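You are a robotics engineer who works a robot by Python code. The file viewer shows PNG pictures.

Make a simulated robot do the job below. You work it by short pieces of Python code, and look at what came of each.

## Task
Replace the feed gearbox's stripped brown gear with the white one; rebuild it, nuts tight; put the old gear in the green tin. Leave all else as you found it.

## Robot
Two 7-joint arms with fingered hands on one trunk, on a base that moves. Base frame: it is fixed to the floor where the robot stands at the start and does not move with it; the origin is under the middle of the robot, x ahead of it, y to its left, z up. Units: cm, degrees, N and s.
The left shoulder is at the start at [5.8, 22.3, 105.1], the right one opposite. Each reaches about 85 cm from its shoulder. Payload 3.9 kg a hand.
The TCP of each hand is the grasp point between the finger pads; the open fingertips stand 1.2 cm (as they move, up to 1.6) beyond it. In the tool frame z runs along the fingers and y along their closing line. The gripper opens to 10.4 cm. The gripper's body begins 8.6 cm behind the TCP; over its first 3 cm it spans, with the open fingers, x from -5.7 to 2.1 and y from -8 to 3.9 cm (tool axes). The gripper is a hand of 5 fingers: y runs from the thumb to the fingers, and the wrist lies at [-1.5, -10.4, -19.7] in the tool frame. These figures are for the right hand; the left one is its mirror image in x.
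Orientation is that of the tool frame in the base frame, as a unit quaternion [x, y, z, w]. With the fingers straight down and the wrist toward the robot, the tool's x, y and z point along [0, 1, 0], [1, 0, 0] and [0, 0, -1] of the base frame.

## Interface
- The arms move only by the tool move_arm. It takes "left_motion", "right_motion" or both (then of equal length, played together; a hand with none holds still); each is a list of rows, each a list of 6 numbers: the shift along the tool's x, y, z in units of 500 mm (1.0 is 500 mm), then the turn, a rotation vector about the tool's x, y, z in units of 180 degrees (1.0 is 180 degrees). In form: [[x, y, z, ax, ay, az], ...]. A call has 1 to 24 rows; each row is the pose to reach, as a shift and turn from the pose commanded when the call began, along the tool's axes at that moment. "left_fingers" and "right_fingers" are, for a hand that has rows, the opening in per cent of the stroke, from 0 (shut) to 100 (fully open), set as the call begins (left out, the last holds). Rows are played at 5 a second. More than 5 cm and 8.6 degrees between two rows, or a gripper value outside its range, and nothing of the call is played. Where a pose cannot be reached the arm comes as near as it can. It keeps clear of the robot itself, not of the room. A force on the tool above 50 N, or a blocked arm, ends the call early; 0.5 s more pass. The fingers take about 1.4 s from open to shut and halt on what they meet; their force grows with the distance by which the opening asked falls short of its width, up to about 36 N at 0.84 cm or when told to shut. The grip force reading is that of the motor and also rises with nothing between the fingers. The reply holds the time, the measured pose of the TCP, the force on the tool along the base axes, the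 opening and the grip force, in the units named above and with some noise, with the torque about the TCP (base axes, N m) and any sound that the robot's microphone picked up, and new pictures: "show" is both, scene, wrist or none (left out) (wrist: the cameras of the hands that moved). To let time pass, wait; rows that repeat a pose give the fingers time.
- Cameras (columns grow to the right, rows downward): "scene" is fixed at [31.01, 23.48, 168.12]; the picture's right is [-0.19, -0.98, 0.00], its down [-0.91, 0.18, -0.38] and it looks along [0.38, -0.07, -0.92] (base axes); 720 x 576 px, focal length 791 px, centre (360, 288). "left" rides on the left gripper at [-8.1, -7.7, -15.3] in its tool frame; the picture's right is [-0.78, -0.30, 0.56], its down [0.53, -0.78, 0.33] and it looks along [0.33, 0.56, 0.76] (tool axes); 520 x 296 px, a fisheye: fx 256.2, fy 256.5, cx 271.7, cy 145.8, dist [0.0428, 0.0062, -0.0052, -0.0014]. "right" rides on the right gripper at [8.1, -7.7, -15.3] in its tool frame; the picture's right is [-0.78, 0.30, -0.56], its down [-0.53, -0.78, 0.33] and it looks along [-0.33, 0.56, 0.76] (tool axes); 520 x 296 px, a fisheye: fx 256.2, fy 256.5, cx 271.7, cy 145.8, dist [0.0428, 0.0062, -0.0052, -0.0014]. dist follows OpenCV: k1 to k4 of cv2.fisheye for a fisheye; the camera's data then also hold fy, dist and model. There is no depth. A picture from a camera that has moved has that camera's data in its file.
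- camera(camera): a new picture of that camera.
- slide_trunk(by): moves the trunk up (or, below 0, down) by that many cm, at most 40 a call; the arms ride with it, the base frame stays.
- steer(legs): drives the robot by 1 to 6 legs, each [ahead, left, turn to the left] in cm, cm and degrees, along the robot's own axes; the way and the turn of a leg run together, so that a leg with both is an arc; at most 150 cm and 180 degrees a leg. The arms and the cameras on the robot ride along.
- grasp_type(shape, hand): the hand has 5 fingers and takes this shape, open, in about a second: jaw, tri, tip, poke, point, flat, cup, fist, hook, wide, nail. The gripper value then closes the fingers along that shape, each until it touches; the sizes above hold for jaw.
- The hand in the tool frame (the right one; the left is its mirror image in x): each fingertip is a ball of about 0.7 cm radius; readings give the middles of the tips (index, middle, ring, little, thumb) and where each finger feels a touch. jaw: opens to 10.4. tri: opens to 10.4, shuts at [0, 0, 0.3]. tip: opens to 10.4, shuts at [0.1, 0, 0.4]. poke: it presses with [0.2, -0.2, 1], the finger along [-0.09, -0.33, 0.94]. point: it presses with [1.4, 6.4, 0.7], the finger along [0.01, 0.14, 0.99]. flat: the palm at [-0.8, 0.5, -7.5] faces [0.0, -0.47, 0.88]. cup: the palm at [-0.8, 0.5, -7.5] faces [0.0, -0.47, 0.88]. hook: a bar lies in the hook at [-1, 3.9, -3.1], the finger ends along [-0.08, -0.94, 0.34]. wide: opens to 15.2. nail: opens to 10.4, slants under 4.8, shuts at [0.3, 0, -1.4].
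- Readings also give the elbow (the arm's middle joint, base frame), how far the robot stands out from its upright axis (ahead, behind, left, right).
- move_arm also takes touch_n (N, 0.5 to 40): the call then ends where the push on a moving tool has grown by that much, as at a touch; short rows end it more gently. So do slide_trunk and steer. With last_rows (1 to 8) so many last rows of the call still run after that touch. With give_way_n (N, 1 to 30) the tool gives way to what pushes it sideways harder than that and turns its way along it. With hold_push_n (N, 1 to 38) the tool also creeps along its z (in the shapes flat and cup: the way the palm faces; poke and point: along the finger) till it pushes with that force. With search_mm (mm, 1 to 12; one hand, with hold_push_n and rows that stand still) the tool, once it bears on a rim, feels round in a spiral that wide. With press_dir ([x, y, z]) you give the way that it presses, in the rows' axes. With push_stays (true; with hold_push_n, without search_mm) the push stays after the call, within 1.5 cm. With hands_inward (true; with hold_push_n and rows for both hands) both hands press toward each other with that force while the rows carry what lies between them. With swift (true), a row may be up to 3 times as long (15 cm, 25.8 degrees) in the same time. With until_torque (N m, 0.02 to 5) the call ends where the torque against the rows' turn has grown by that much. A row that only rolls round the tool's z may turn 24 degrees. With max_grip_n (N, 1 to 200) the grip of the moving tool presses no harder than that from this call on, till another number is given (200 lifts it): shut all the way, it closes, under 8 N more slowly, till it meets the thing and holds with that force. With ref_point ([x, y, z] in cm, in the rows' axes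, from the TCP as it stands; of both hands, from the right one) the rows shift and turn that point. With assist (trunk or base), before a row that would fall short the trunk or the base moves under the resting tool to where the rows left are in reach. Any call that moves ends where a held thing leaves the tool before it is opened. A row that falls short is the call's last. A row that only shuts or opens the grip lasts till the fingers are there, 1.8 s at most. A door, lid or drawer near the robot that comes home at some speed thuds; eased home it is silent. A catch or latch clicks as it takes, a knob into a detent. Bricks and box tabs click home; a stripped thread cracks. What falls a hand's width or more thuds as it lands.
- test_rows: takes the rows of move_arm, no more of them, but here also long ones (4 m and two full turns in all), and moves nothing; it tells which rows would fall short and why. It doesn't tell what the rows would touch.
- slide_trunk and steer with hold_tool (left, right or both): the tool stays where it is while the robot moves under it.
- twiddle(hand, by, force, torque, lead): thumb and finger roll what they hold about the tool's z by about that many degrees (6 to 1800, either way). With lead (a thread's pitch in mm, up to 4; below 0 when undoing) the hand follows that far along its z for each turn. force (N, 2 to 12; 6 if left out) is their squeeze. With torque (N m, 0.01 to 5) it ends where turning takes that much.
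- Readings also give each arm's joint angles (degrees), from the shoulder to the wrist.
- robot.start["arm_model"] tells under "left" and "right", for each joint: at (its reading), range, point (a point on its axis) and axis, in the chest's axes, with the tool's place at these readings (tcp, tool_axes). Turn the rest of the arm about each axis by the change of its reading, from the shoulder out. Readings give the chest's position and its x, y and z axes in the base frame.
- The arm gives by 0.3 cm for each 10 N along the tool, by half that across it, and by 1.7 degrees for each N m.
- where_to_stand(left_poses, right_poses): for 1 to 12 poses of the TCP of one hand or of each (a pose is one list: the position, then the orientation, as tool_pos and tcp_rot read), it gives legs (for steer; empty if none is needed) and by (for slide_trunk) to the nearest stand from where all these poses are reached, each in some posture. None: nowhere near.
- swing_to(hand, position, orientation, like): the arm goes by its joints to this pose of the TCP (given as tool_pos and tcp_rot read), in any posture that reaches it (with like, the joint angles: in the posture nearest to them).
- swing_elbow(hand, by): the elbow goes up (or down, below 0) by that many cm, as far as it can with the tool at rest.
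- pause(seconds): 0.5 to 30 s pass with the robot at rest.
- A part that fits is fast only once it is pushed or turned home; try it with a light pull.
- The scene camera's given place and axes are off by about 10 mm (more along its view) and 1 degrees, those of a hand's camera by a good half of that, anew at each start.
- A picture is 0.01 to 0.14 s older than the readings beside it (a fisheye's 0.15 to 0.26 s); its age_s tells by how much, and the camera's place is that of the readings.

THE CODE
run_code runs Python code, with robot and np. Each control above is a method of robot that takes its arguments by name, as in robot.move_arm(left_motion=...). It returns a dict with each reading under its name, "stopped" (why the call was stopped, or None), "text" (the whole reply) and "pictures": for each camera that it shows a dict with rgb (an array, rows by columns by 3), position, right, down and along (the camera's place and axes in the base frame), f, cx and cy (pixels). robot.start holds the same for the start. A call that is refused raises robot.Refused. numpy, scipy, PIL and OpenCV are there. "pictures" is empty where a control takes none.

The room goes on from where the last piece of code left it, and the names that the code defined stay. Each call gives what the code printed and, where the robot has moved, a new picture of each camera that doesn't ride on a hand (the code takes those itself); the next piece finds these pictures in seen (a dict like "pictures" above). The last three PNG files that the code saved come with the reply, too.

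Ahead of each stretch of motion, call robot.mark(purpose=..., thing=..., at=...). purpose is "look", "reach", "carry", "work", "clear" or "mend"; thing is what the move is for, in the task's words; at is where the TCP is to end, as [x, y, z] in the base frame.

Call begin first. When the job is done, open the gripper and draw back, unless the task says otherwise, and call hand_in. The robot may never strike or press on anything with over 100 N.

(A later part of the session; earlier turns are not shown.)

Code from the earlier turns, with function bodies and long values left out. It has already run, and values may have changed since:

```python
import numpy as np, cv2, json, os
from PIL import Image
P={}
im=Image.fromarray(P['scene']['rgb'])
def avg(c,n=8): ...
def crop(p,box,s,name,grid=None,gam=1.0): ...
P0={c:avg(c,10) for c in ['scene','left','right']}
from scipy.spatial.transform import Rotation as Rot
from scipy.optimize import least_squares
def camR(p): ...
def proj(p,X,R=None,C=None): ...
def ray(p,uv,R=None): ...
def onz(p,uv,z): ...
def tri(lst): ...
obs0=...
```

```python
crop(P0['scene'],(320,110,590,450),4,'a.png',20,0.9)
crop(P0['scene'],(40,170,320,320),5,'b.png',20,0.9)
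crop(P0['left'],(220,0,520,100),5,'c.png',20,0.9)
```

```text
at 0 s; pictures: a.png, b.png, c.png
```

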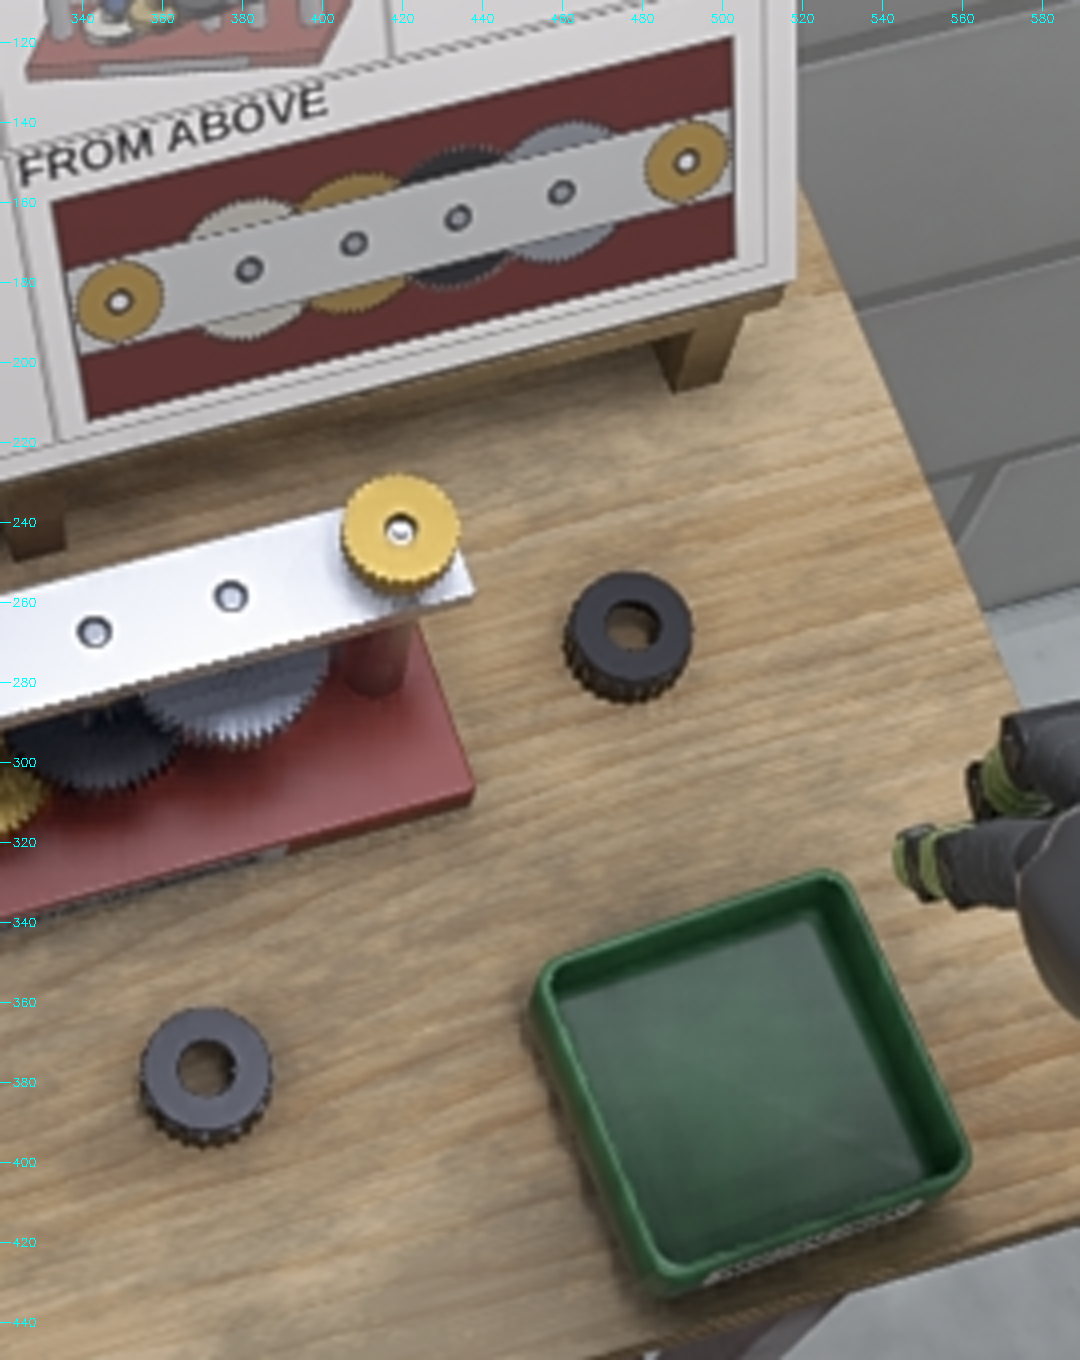

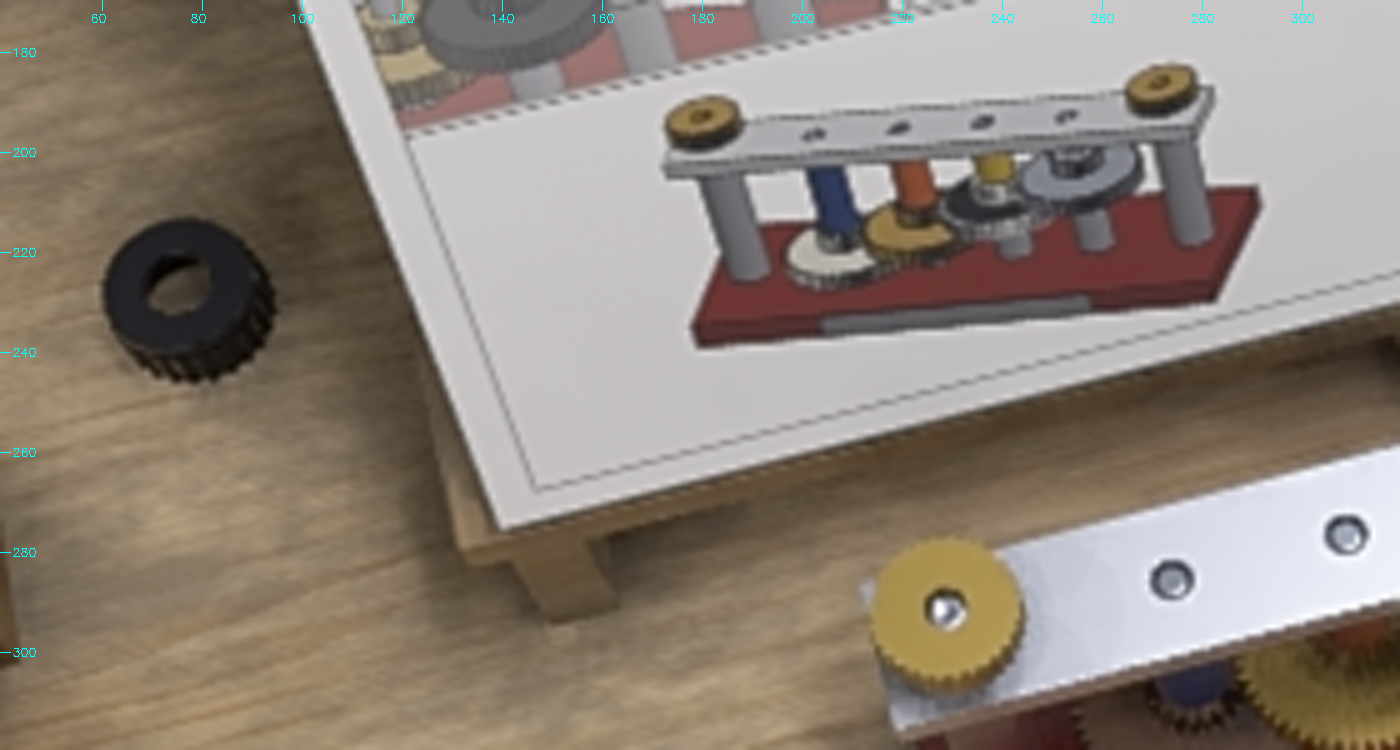

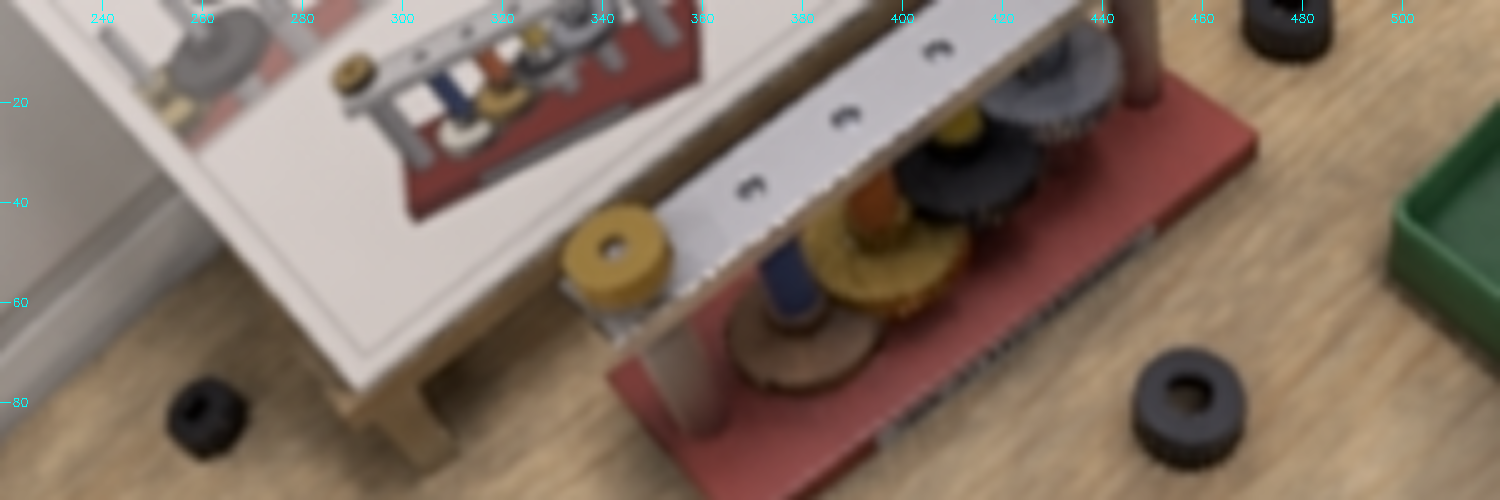

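```python
def px(X,Y,x0,y0,s): return (X/s+x0-0.5,Y/s+y0-0.5)
obs0['scene'].update(wg=(173.9,369.1),t1=(371.1,376.5),so=(245.1,436.7),red=(153.9,465.5),yel=(260.1,478.1),t2=px(632,626,320,110,4),
  shBL=px(502,530,40,170,5),shBR=px(797,279,320,110,4),pnL=px(119,301,320,110,4),pnR=px(686,162,320,110,4),p1=px(249,270,320,110,4),p2=px(354,244,320,110,4),p3=px(458,218,320,110,4),p4=px(561,192,320,110,4),
  q1=px(703,117,40,170,5),q2=px(698,347,40,170,5),t3=px(178,284,40,170,5),pFR=px(1433,262,200,215,6),pFL=px(115,608,200,215,6))
obs0['left'].update(so=(393.7,146.1),red=(339.7,185.7),yel=(415.5,169.5),shBL=px(360,391,220,0,5),q1=px(352,73,220,0,5),q2=px(414,222,220,0,5),t3=px(196,409,220,0,5),pFL=px(272,552,310,0,8))
obs0['right'].update(wg=(61.9,20.5),red=(3.9,45.9),so=(47.1,72.9),yel=(29.1,98.5),pnL=(223.3,14.1),pnR=(298.3,67.9),p1=px(1207,133,0,0,5),p2=px(1279,183,0,0,5),p3=px(1348,233,0,0,5),p4=px(1416,283,0,0,5),shBR=px(1476,482,0,0,5),pFR=px(1300,640,70,0,8))
names=sorted({k for c in obs0 for k in obs0[c] if sum(k in obs0[d] for d in obs0)>1})
X0=np.array([tri([(P0[c],obs0[c][k]) for c in obs0 if k in obs0[c]])[0] for k in names])
cams=['scene','left','right']
def adj(p,d):
    R=camR(p); q=dict(p); R2=R@Rot.from_rotvec(np.radians(d[3:])).as_matrix()
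    q['position']=np.array(p['position'])+R@d[:3]; q['right'],q['down'],q['along']=R2.T; return q
def res(v):
    X=dict(zip(names,v[18:].reshape(-1,3))); r=[]
    for i,c in enumerate(cams):
        d=v[6*i:6*i+6]; q=adj(P0[c],d)
        ks=[k for k in obs0[c] if k in X]
        r+=list(((proj(q,[X[k] for k in ks])-np.array([obs0[c][k] for k in ks]))/0.4).ravel())
        r+=list(d/(np.array([.7,.7,1.2,.7,.7,.7]) if c=='scene' else np.array([.4,.4,.6,.4,.4,.4])))
    for a,b in [('s1','s2'),('s2','s3'),('s3','s4'),('nL','nR'),('bFL','bFR'),('pFL','pFR'),('pFL','s1')]: r.append((X[a][2]-X[b][2])/0.03)
    return np.array(r)
s=least_squares(res,np.r_[np.zeros(18),X0.ravel()],loss='soft_l1')
print(s.cost,s.x[:18].reshape(3,6))
XX=dict(zip(names,s.x[18:].reshape(-1,3)))
for k in names: print(k,XX[k])
D0={c:s.x[6*i:6*i+6] for i,c in enumerate(cams)}
A0={c:adj(P0[c],D0[c]) for c in cams}
for c in cams: print(c,{k:tuple(np.round(proj(A0[c],XX[k])-obs0[c][k],1)) for k in obs0[c] if k in XX and np.abs(proj(A0[c],XX[k])-obs0[c][k]).max()>0.5})
cov=np.linalg.inv(s.jac.T@s.jac); i=18+3*names.index('s2'); print(np.sqrt(np.diag(cov))[i:i+3])
for a,b in [('nL','s1'),('s1','s2'),('s2','s3'),('s3','s4'),('s4','nR'),('bFL','bFR'),('nL','nR')]: print(a,b,np.linalg.norm((XX[a]-XX[b])[:2]))
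```

```text
13.182998165438137 [[ 0.88 -0.14 -0.14 -0.01  0.91  1.41]
 [ 0.13  0.46 -0.11 -0.3  -0.15 -0.07]
 [ 0.04 -0.63  0.09  0.02  0.15  0.09]]
bFL [58.26 29.76 86.88]
bFR [59.67  6.83 86.88]
nL [62.32 28.3  96.5 ]
nR [63.45  8.68 96.5 ]
p1 [71.74 10.62 96.2 ]
p2 [71.89  7.74 96.23]
p3 [72.06  4.87 96.22]
p4 [72.24  2.   96.22]
pFL [60.65 29.78 94.88]
pFR [61.97  6.95 94.89]
pnL [71.62 14.13 96.12]
pnR [72.37 -1.47 96.28]
q1 [72.5  31.07 99.45]
q2 [69.72 32.43 95.26]
red [48.94 39.23 88.26]
s1 [62.67 23.88 94.88]
s2 [62.88 20.28 94.88]
s3 [63.09 16.67 94.87]
s4 [63.29 13.05 94.87]
shBL [67.98 37.38 92.24]
shBR [70.23 -4.58 92.57]
so [49.77 29.85 88.35]
t1 [53.45 15.85 87.07]
t2 [63.44  1.22 86.87]
t3 [77.94 44.76 87.61]
wg [58.71 36.05 87.55]
yel [45.33 29.08 88.45]
scene {}
left {'bFL': (np.float64(-0.6), np.float64(0.0))}
right {'bFR': (np.float64(0.5), np.float64(0.5)), 'shBR': (np.float64(0.8), np.float64(0.3)), 'pFR': (np.float64(-0.5), np.float64(0.0))}
[0.71 0.4  0.94]
nL s1 4.426808159365331
s1 s2 3.610704576581206
s2 s3 3.614020238451981
s3 s4 3.624148637578267
s4 nR 4.373268392137872
bFL bFR 22.96413139037658
nL nR 19.646876602916382
at 0 s; pictures: none, as the robot has not moved
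```

```python
def circ(c,r,n=72):
    a=np.linspace(0,2*np.pi,n); return np.array(c)+r*np.stack([np.cos(a),np.sin(a),0*a],-1)
def over(p,box,s,name,curves,gam=0.8,grid=None):
    im=crop(p,box,s,None,grid,gam).copy()
    for cv in curves:
        col=(0,255,0)
        if isinstance(cv,tuple): cv,col=cv
        uv=(proj(p,np.atleast_2d(cv))-np.array(box[:2])+0.5)*s
        for q in uv:
            if np.all(np.abs(q)<1e4): cv2.circle(im,(int(round(q[0]-.5)),int(round(q[1]-.5))),1,col,-1)
    if name: Image.fromarray(im).save(name)
    return im
c0=np.mean([XX[k] for k in ['s1','s2','s3','s4']],0); u=XX['s4']-XX['s1']; u[2]=0; u/=np.linalg.norm(u); n=np.array([-u[1],u[0],0]); print(c0,u,n)
def G(a,b,z): return np.array([*(c0+a*u+b*n)[:2],z])
SA=[-5.4,-1.8,1.8,5.4]
def model(zt=85.7,z1=88.0,dz=1.2,hp=1.2,hw=0.7):
    cs=[]
    for i,a in enumerate(SA):
        z=z1+dz*i
        cs+=[circ(G(a,0,z),2.8),(circ(G(a,0,z-hw),2.8),(255,0,255)),(circ(G(a,0,z+hp),1.0,24),(0,255,255))]
    for a in [-9.8,9.8]:
        cs+=[circ(G(a,0,96.5),1.5,40),(circ(G(a,0,95.5),1.5,40),(255,0,255)),circ(G(a,0,86.88),0.8,30)]
    w=XX['wg']
    cs+=[circ(w,1.0,24),circ(w,0.33,12),circ(w-[0,0,hp],2.8),(circ(w-[0,0,hp+hw],2.8),(255,0,255))]
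    for a in [-11.5,11.5]:
        for b in [-4,4]: cs+=[G(a,b,86.88),G(a,b,zt)]
        for b in [-1.6,1.6]: cs+=[G(a*11.4/11.5,b,94.88),G(a*11.4/11.5,b,94.28)]
    return cs
cs=model()
over(A0['scene'],(140,215,460,405),5,'a.png',cs)
over(A0['left'],(310,0,490,150),8,'b.png',cs)
over(A0['right'],(40,0,250,130),8,'c.png',cs,0.7)
```

```text
[62.98 18.47 94.88] [ 0.06 -1.    0.  ] [1.   0.06 0.  ]
at 0 s; pictures: a.png, b.png, c.png
```

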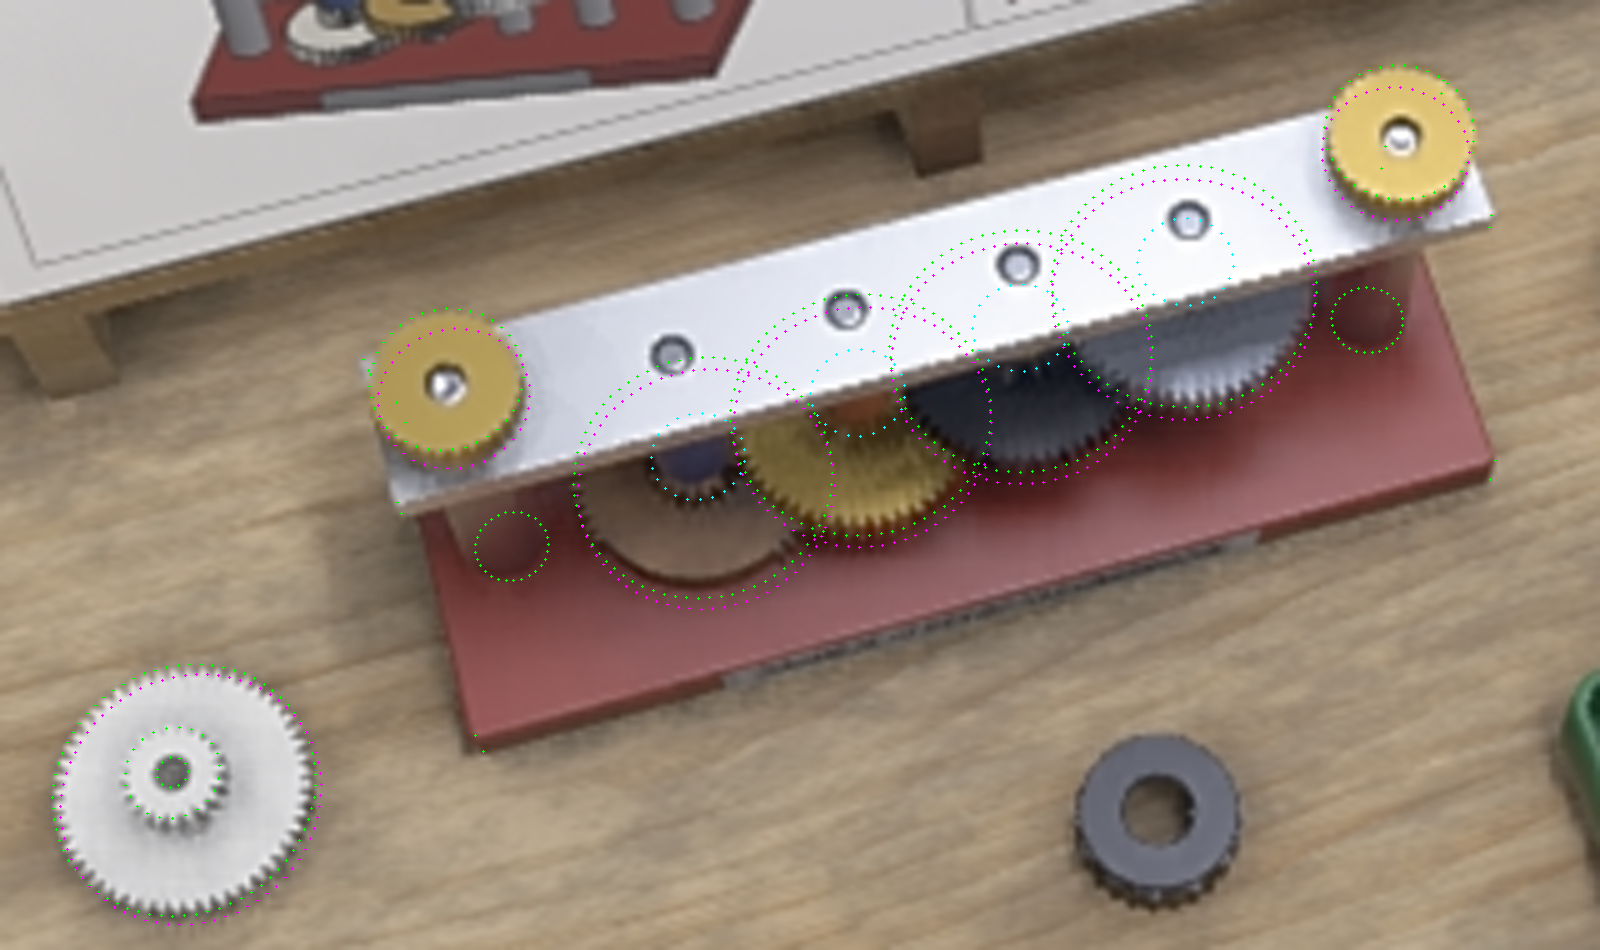

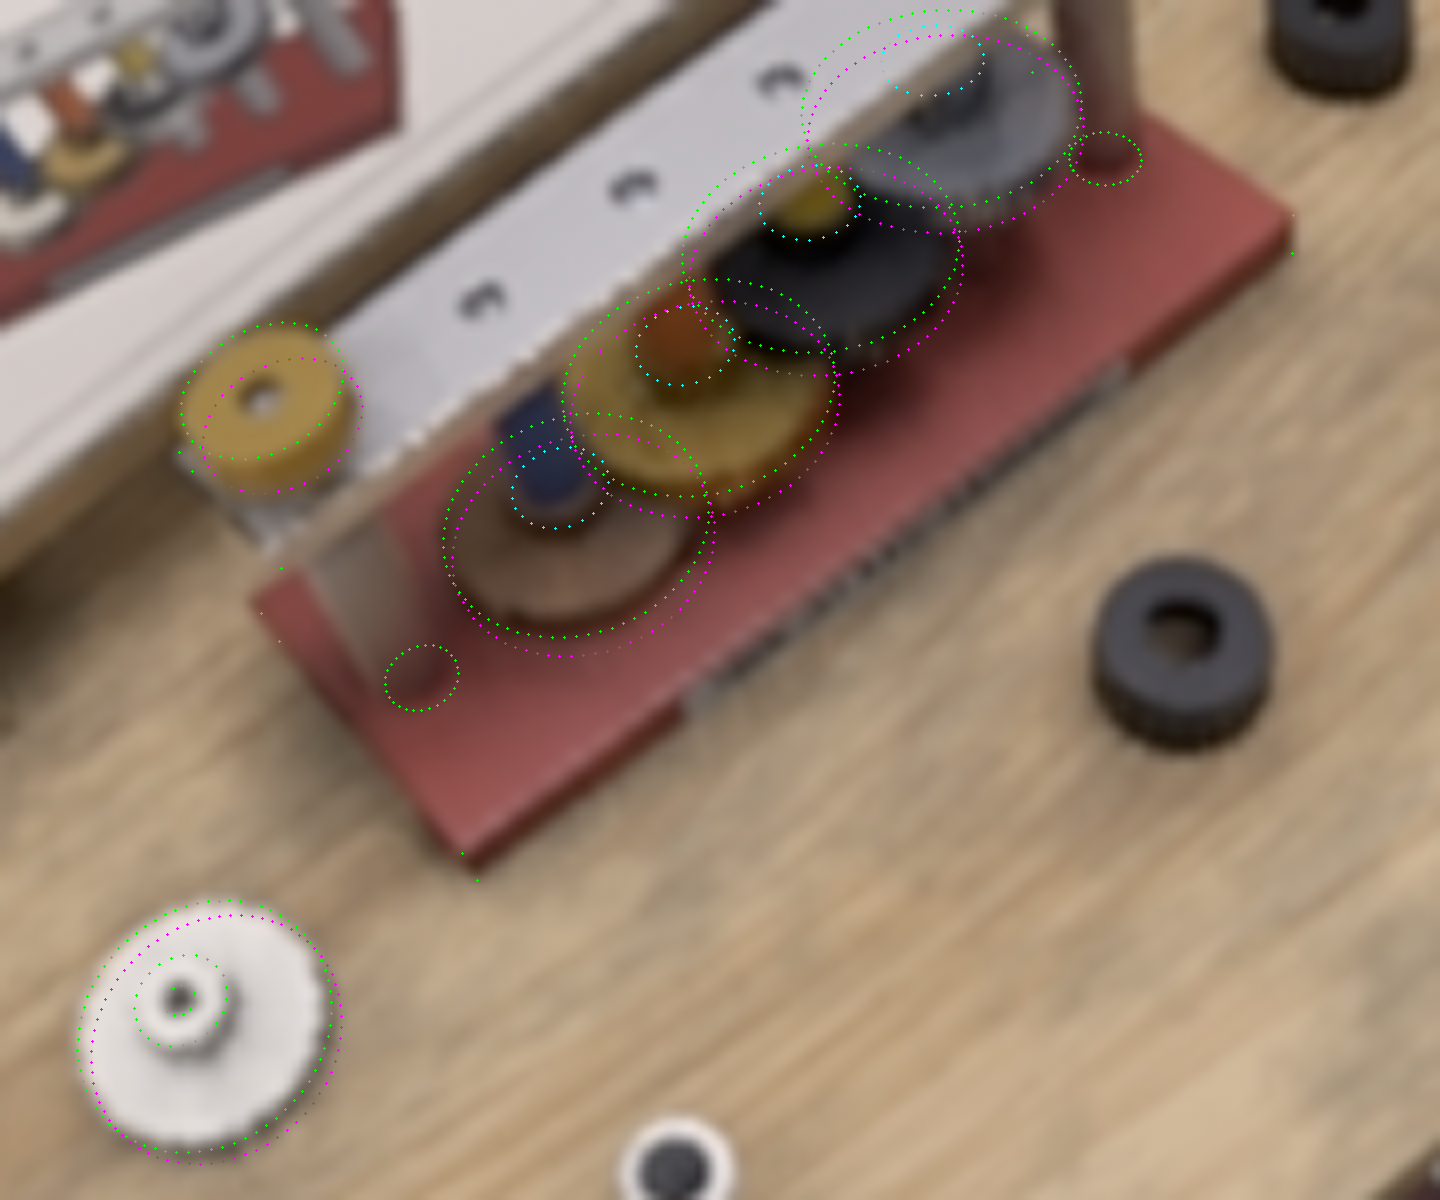

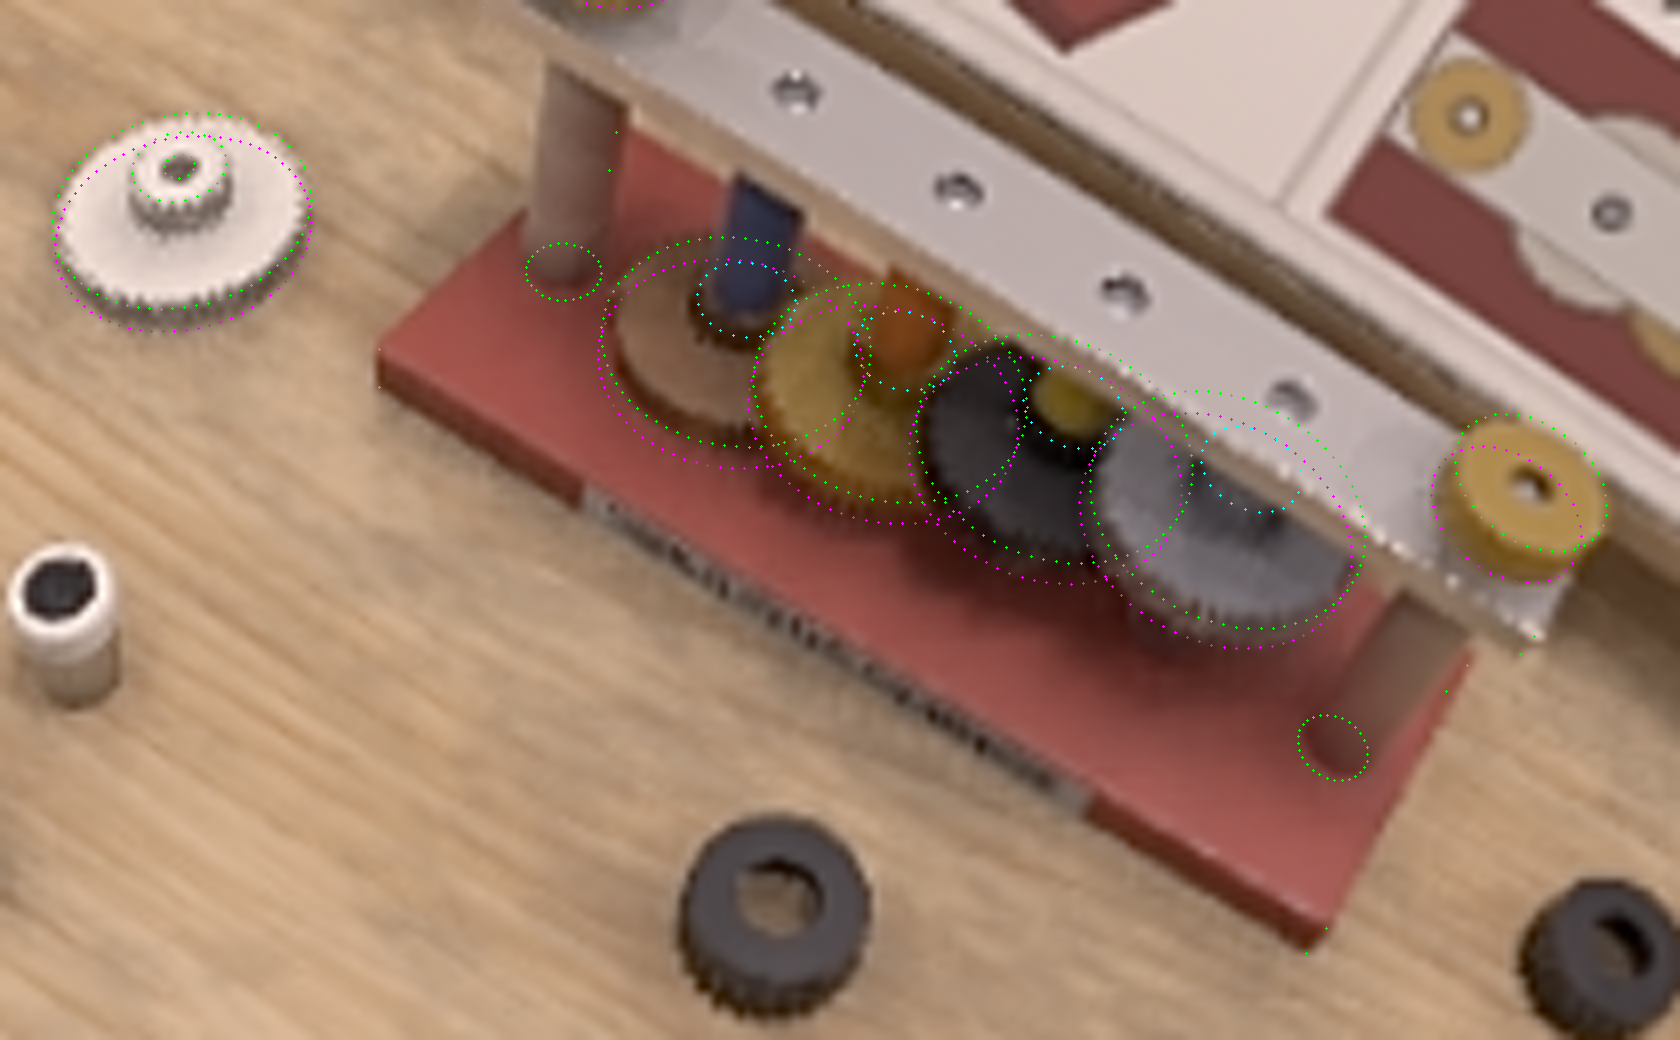

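```python
def topview(p,z,xr=(36,76),yr=(-12,52),s=22,name='top.png',curves=()):
    xs=np.arange(xr[1],xr[0],-1/s); ys=np.arange(yr[1],yr[0],-1/s)
    Y,X=np.meshgrid(ys,xs); uv=proj(p,np.stack([X,Y,0*X+z],-1)).astype(np.float32)
    im=cv2.remap(np.clip(p['rgb'],0,255).astype(np.uint8),uv[...,0],uv[...,1],cv2.INTER_CUBIC)
    st=5 if xr[1]-xr[0]>15 else 1
    for x in range(int(np.ceil(xr[0]/st))*st,int(xr[1])+1,st):
        r=int((xr[1]-x)*s); cv2.putText(im,str(x),(2,r+4),0,0.45,(0,255,255),1)
        for y in range(int(np.ceil(yr[0]/st))*st,int(yr[1])+1,st):
            c=int((yr[1]-y)*s); cv2.drawMarker(im,(c,r),(0,255,255),cv2.MARKER_CROSS,6,1); cv2.putText(im,str(y),(c-8,12),0,0.45,(0,255,255),1)
    for cv in curves:
        for q in np.atleast_2d(cv): cv2.circle(im,(int(round((yr[1]-q[1])*s)),int(round((xr[1]-q[0])*s))),1,(0,255,0),-1)
    if name: Image.fromarray(im).save(name)
    return im
topview(A0['scene'],85.7)
def Rq(q): return Rot.from_quat(q).as_matrix()
def Rdown(yaw): return Rot.from_euler('z',yaw,degrees=True).as_matrix()@np.array([[0,1,0],[1,0,0],[0,0,-1.]]).T
def row(p0,R0,p,R): return list(R0.T@(np.array(p)-p0)/50)+list(Rot.from_matrix(R0.T@R).as_rotvec()/np.pi)
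S=robot.start
p0=np.array(S['left_tool_pos']);R0=Rq(S['left_tcp_rot'])
for t in [(62.3,28.3,103),(62.3,28.3,96),(63.4,8.7,103),(63.4,8.7,96),(62.7,23.9,89),(50,22,87),(47,15,87),(47,15,100),(47,2,92)]:
    r=robot.test_rows(left_motion=[row(p0,R0,t,Rdown(3.3))]); print(t,r['text'][:400])
p0=np.array(S['right_tool_pos']);R0=Rq(S['right_tcp_rot'])
for t in [(63.4,8.7,96),(63,18.5,95),(62.7,23.9,89)]:
    r=robot.test_rows(right_motion=[row(p0,R0,t,Rdown(3.3))]); print('R',t,r['text'][:400])
```

```text
(62.3, 28.3, 103) every row is in reach
left fingertips at the last pose, as now bent (base frame): [[68.0, 27.9, 102.8], [68.1, 29.6, 102.7], [68.1, 31.3, 103.1], [67.7, 32.8, 105.0], [56.3, 27.8, 102.9]]
(62.3, 28.3, 96) every row is in reach
left fingertips at the last pose, as now bent (base frame): [[68.1, 27.9, 95.8], [68.1, 29.6, 95.7], [68.1, 31.3, 96.1], [67.7, 32.8, 98.0], [56.4, 27.9, 95.9]]
(63.4, 8.7, 103) every row is in reach
left fingertips at the last pose, as now bent (base frame): [[69.2, 8.3, 102.7], [69.2, 10.0, 102.6], [69.2, 11.7, 103.1], [68.8, 13.2, 105.0], [57.4, 8.2, 102.8]]
(63.4, 8.7, 96) every row is in reach
left fingertips at the last pose, as now bent (base frame): [[69.2, 8.3, 95.7], [69.2, 10.0, 95.6], [69.2, 11.7, 96.1], [68.8, 13.2, 98.0], [57.5, 8.3, 95.8]]
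(62.7, 23.9, 89) every row is in reach
left fingertips at the last pose, as now bent (base frame): [[68.5, 23.6, 88.8], [68.5, 25.3, 88.7], [68.5, 27.0, 89.1], [68.1, 28.4, 91.0], [56.8, 23.5, 88.9]]
(50, 22, 87) every row is in reach
left fingertips at the last pose, as now bent (base frame): [[55.8, 21.7, 86.7], [55.8, 23.4, 86.6], [55.8, 25.1, 87.1], [55.4, 26.5, 89.0], [44.1, 21.6, 86.8]]
(47, 15, 87) every row is in reach
left fingertips at the last pose, as now bent (base frame): [[52.8, 14.7, 86.7], [52.8, 16.4, 86.6], [52.8, 18.1, 87.0], [52.4, 19.5, 88.9], [41.1, 14.6, 86.8]]
(47, 15, 100) every row is in reach
left fingertips at the last pose, as now bent (base frame): [[52.8, 14.6, 99.7], [52.8, 16.3, 99.6], [52.8, 18.0, 100.0], [52.4, 19.5, 101.9], [41.0, 14.5, 99.8]]
(47, 2, 92) left hand would fall short: row 1 (row 1: the arm would meet the other arm; short by 3.6 cm and 0.0 degrees; the last pose is in reach with the trunk moved by 10.0 cm; with assist the robot looks for a place from which the rows are in reach)
left fingertips at the last pose, as now bent (base frame): [[52.8, 1.6, 91.7], [52.8, 3.3, 91.6], [52.8, 5.0, 92.0], [52.4, 6.5, 93.9], [41.1, 1.6, 91.8]]
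R (63.4, 8.7, 96) every row is in reach
right fingertips at the last pose, as now bent (base frame): [[69.0, 9.6, 95.9], [69.2, 7.9, 95.8], [69.3, 6.2, 96.2], [69.2, 4.7, 98.1], [57.3, 8.3, 96.0]]
R (63, 18.5, 95) every row is in reach
right fingertips at the last pose, as now bent (base frame): [[68.6, 19.4, 94.9], [68.8, 17.7, 94.8], [68.9, 16.0, 95.2], [68.8, 14.5, 97.1], [56.9, 18.1, 95.0]]
R (62.7, 23.9, 89) right hand would fall short: row 1 (row 1: joint 2 at its end (1 is at the shoulder); short by 4.3 cm and 0.0 degrees; no clear posture reaches the last pose from here; it does with the base 10.0 cm ahead and 0.0 to the left; it does with the tool turned by [30.0, 2.0, 0.0] degrees about the base axes; with assist the robot looks for a place from which the rows are in reach)
right fingertips at th
at 0 s; pictures: scene, top.png
```

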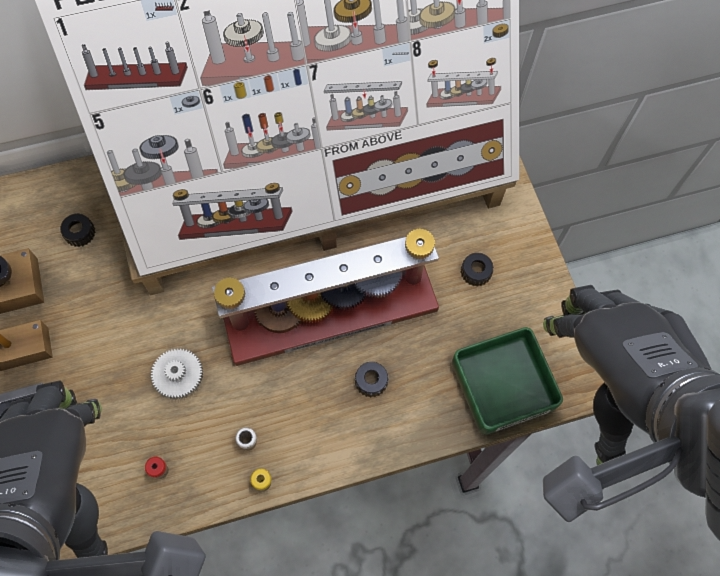

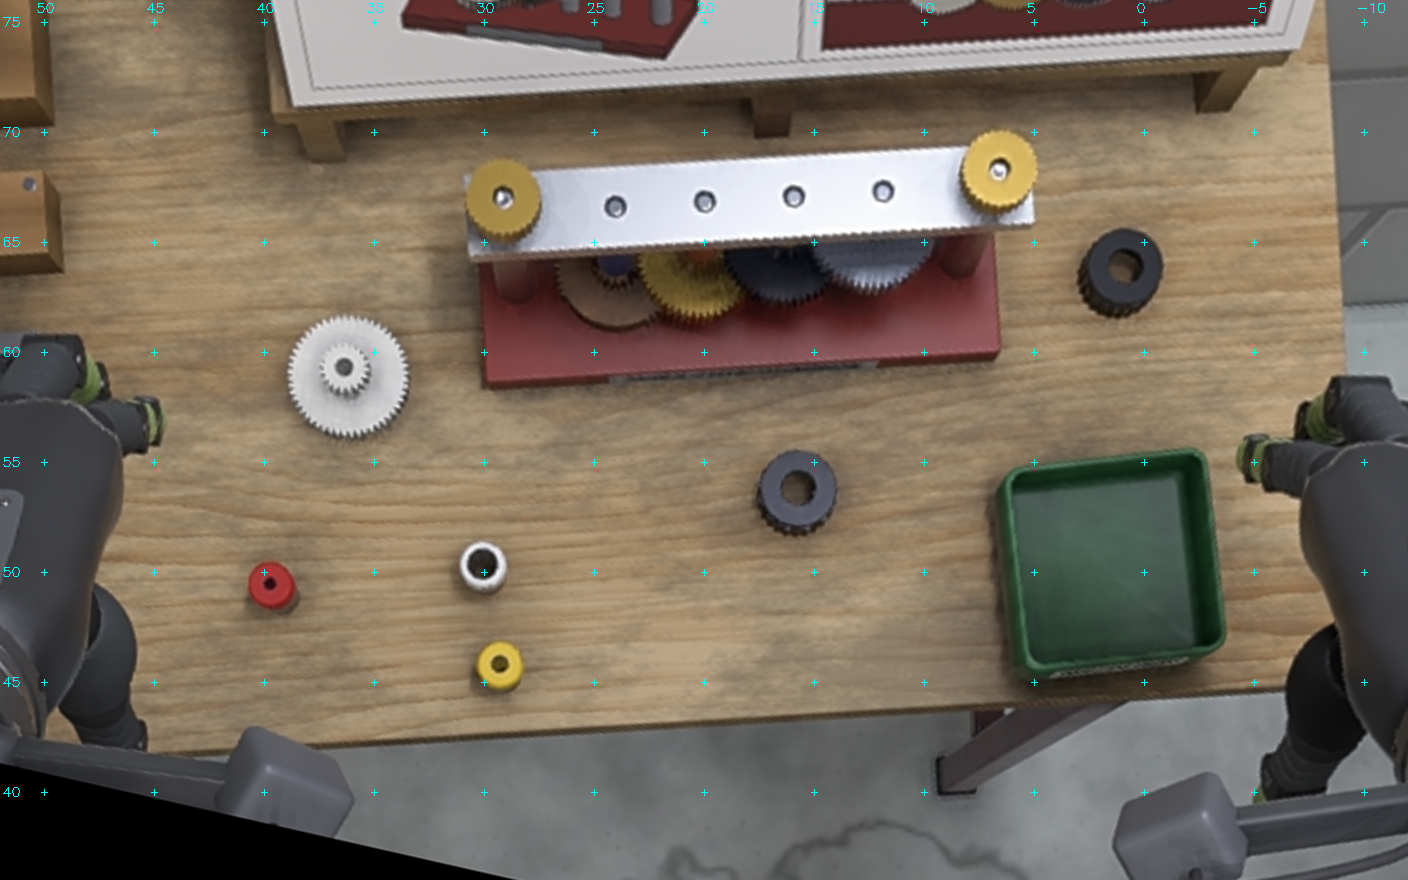

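```python
def tipsW(S,h):
    return np.array(S[h+'_tool_pos'])+np.array(S[h+'_fingertips'])@Rq(S[h+'_tcp_rot']).T
def sphere_outline(p,c,r=0.7,n=30):
    d=np.array(c)-p['position']; d/=np.linalg.norm(d); a=np.cross(d,[0.3,0.1,1]); a/=np.linalg.norm(a); b=np.cross(d,a)
    t=np.linspace(0,2*np.pi,n); return np.array(c)+r*(np.outer(np.cos(t),a)+np.outer(np.sin(t),b))
def tipcurves(p,T,col=(255,0,0)): return [(sphere_outline(p,c),col) for c in T]+[(np.array(T),col)]
TL,TR=tipsW(S,'left'),tipsW(S,'right')
a=over(A0['left'],(190,90,330,296),5,None,tipcurves(A0['left'],TL)+[(c,(0,255,255)) for c in []])
b=over(A0['right'],(210,90,350,296),5,None,tipcurves(A0['right'],TR),0.7)
Image.fromarray(np.hstack([a,b])).save('a.png')
a=over(A0['scene'],(0,360,140,576),5,None,tipcurves(A0['scene'],TL))
b=over(A0['scene'],(530,260,670,476),5,None,tipcurves(A0['scene'],TR))
Image.fromarray(np.hstack([a,b])).save('b.png')
print(robot.camera(camera='left').keys())
```

```text
dict_keys(['stopped', 'text', 'taken', 'pictures'])
at 0 s; pictures: a.png, b.png
```

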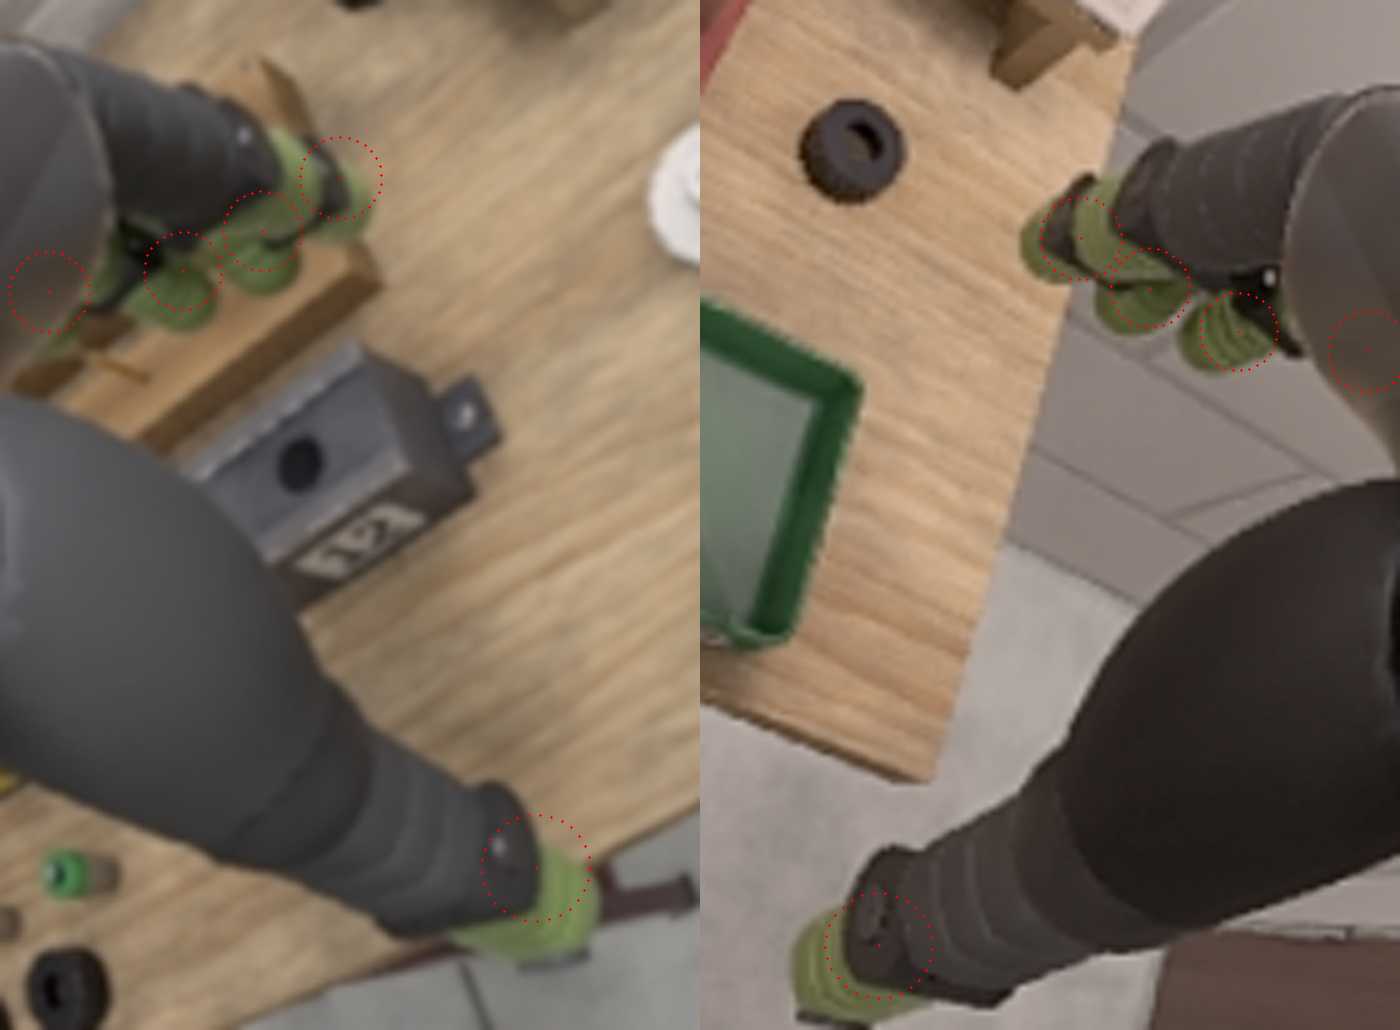

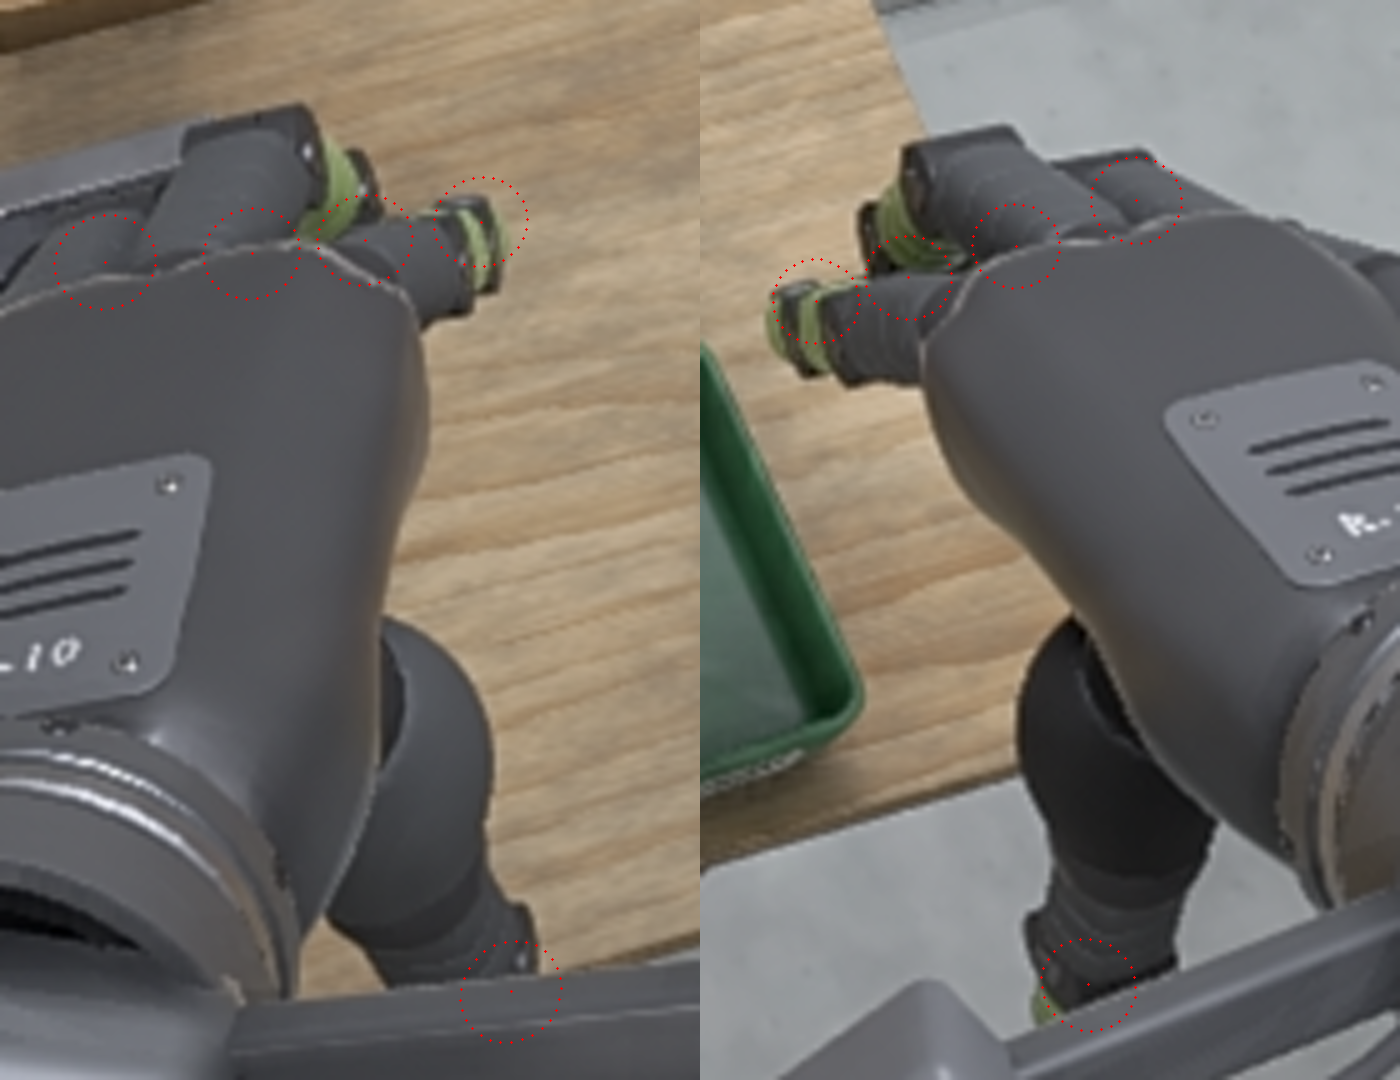

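```python
from scipy.spatial.transform import Slerp
ST=dict(robot.start); LOG=[]
def upd(r,show=True,hands=('left','right')):
    ST.update({k:v for k,v in r.items() if k!='pictures'}); LOG.append({k:v for k,v in r.items() if k!='pictures'})
    if show:
        keep=[l for l in r['text'].split('\n') if not any(l.startswith(x) for x in ['trunk travel','stands out','chest','robot x']) and not any(l.startswith(h+'_') for h in ('left','right') if h not in hands) and '_elbow' not in l]
        print('\n'.join(keep))
    return r
# nominal mount from the start data
MOUNT={}
for h in ['left','right']:
    p=P0[h]; Rt=Rq(robot.start[h+'_tcp_rot']); pt=np.array(robot.start[h+'_tool_pos'])
    MOUNT[h]=(Rt.T@(p['position']-pt),Rt.T@camR(p)); print(h,MOUNT[h][0],MOUNT[h][1].T.round(4).tolist())
def pose(h): return np.array(ST[h+'_tool_pos'],float),Rq(ST[h+'_tcp_rot'])
def plan(h,wps,R1=None,vmax=3.6,wmax=7.0,rad=3.0,n=None,rspan=(0,1),start=None):
    p0,R0=pose(h) if start is None else start; R1=R0 if R1 is None else R1
    W=[p0]+[np.array(w,float) for w in wps]; pts=[W[0]]
    for i in range(1,len(W)-1):
        a,b,c=W[i-1],W[i],W[i+1]; la,lc=np.linalg.norm(b-a),np.linalg.norm(c-b)
        ra=min(rad,la*0.5); rc=min(rad,lc*0.5); A=b+(a-b)/max(la,1e-6)*ra; C=b+(c-b)/max(lc,1e-6)*rc
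        for t in np.linspace(0,1,12): pts.append((1-t)**2*A+2*t*(1-t)*b+t*t*C)
    pts.append(W[-1]); pts=np.array(pts); s=np.r_[0,np.cumsum(np.linalg.norm(np.diff(pts,axis=0),axis=1)+1e-9)]; L=s[-1]
    rv=Rot.from_matrix(R0.T@R1).as_rotvec(); ang=np.degrees(np.linalg.norm(rv))
    if n is None: n=int(min(24,max(1,np.ceil(max(L/vmax,ang/wmax/(rspan[1]-rspan[0]))*1.35))))
    tt=np.linspace(0,1,401); v=np.clip(np.minimum(tt,1-tt)/0.25,0.08,1); f=np.cumsum(v); f=(f-f[0])/(f[-1]-f[0])
    fr=np.interp(np.arange(1,n+1)/n,tt,f); rows=[]
    for x in fr:
        p=np.array([np.interp(x*L,s,pts[:,k]) for k in range(3)]); y=np.clip((x-rspan[0])/(rspan[1]-rspan[0]),0,1)
        rows.append([float(z) for z in list(R0.T@(p-p0)/50)+list(rv*y/np.pi)])
    return rows
def pct(w): return float(np.clip(w/10.4*100,0,100))
def go(h,wps,R1=None,w=None,show=True,pk={},**kw):
    rows=plan(h,wps,R1,**pk); a={h+'_motion':rows}
    if w is not None: a[h+'_fingers']=pct(w)
    return upd(robot.move_arm(**a,**kw),show,(h,))
SHOTS=[]
def toolfrom(p,h):
    t,Rm=MOUNT[h]; Rt=camR(p)@Rm.T; return np.array(p['position'])-Rt@t,Rt
def shot(tag,cs=('scene','left','right'),n=8):
    d={'tag':tag,'st':dict(ST)}
    for c in cs:
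        d[c]=avg(c,n)
        if c!='scene': d[c+'_pose']=toolfrom(d[c],c)
    SHOTS.append(d); return d
s0={'tag':'start','st':dict(robot.start),**P0,'left_pose':toolfrom(P0['left'],'left'),'right_pose':toolfrom(P0['right'],'right')}; SHOTS.append(s0)
print(np.std([robot.camera(camera='left')['pictures']['left']['position'] for i in range(6)],0))
robot.mark(purpose='reach',thing='left nut',at=[62.3,28.3,96.4])
upd(robot.grasp_type(shape='tip',hand='left'),hands=('left',))
r=go('left',[(62.0,28.3,102.5)],Rdown(3.3),w=5.5)
s1=shot('aboveL')
crop(s1['left'],(0,0,520,296),3,'a.png',20); crop(s1['right'],(0,0,520,296),3,'b.png',20,0.8)
```

```text
left [ -8.16  -7.63 -15.21] [[-0.7763, -0.2948, 0.5572], [0.5346, -0.7762, 0.3341], [0.334, 0.5573, 0.7602]]
right [  8.19  -7.79 -15.26] [[-0.7785, 0.295, -0.554], [-0.5319, -0.7786, 0.3329], [-0.3331, 0.5538, 0.7631]]
[0. 0. 0.]
t: 0.9
left_tool_pos: [44.65, 39.8, 107.47]
left_tcp_rot: [0.707, 0.707, -0.002, 0.0]
left_force: [-0.2, -1.2, 0.4]
left_ft_torque: [0.02, -0.01, 0.04]
left_gripper_width: 10.34
left_grasp_force: 0.1
left_shape: tip
left_fingertips: [[0.01, 5.76, 0.28], [0.81, -0.38, -4.21], [2.47, -0.82, -4.97], [3.55, -0.87, -5.6], [-0.01, -5.87, 0.18]]
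left_joint angles: [80.8, 62.9, -16.4, 107.3, 73.2, -115.4, 25.5]
t: 3.9
left_tool_pos: [62.06, 28.16, 102.61]
left_tcp_rot: [0.686, 0.728, -0.001, 0.0]
left_force: [-1.0, 0.0, -0.6]
left_ft_torque: [0.02, 0.01, 0.01]
left_gripper_width: 5.24
left_grasp_force: 0.1
left_shape: tip
left_fingertips: [[-0.02, 3.36, 0.43], [0.91, -0.38, -4.67], [2.55, -0.69, -5.57], [3.6, -0.81, -6.22], [-0.01, -3.47, 0.42]]
left_joint angles: [94.3, 40.9, -47.5, 84.9, 56.5, -98.4, 32.6]
left joints allow a turn about the tool's z of: [90.0, -110.0]
at 4 s; pictures: scene, a.png, b.png
```

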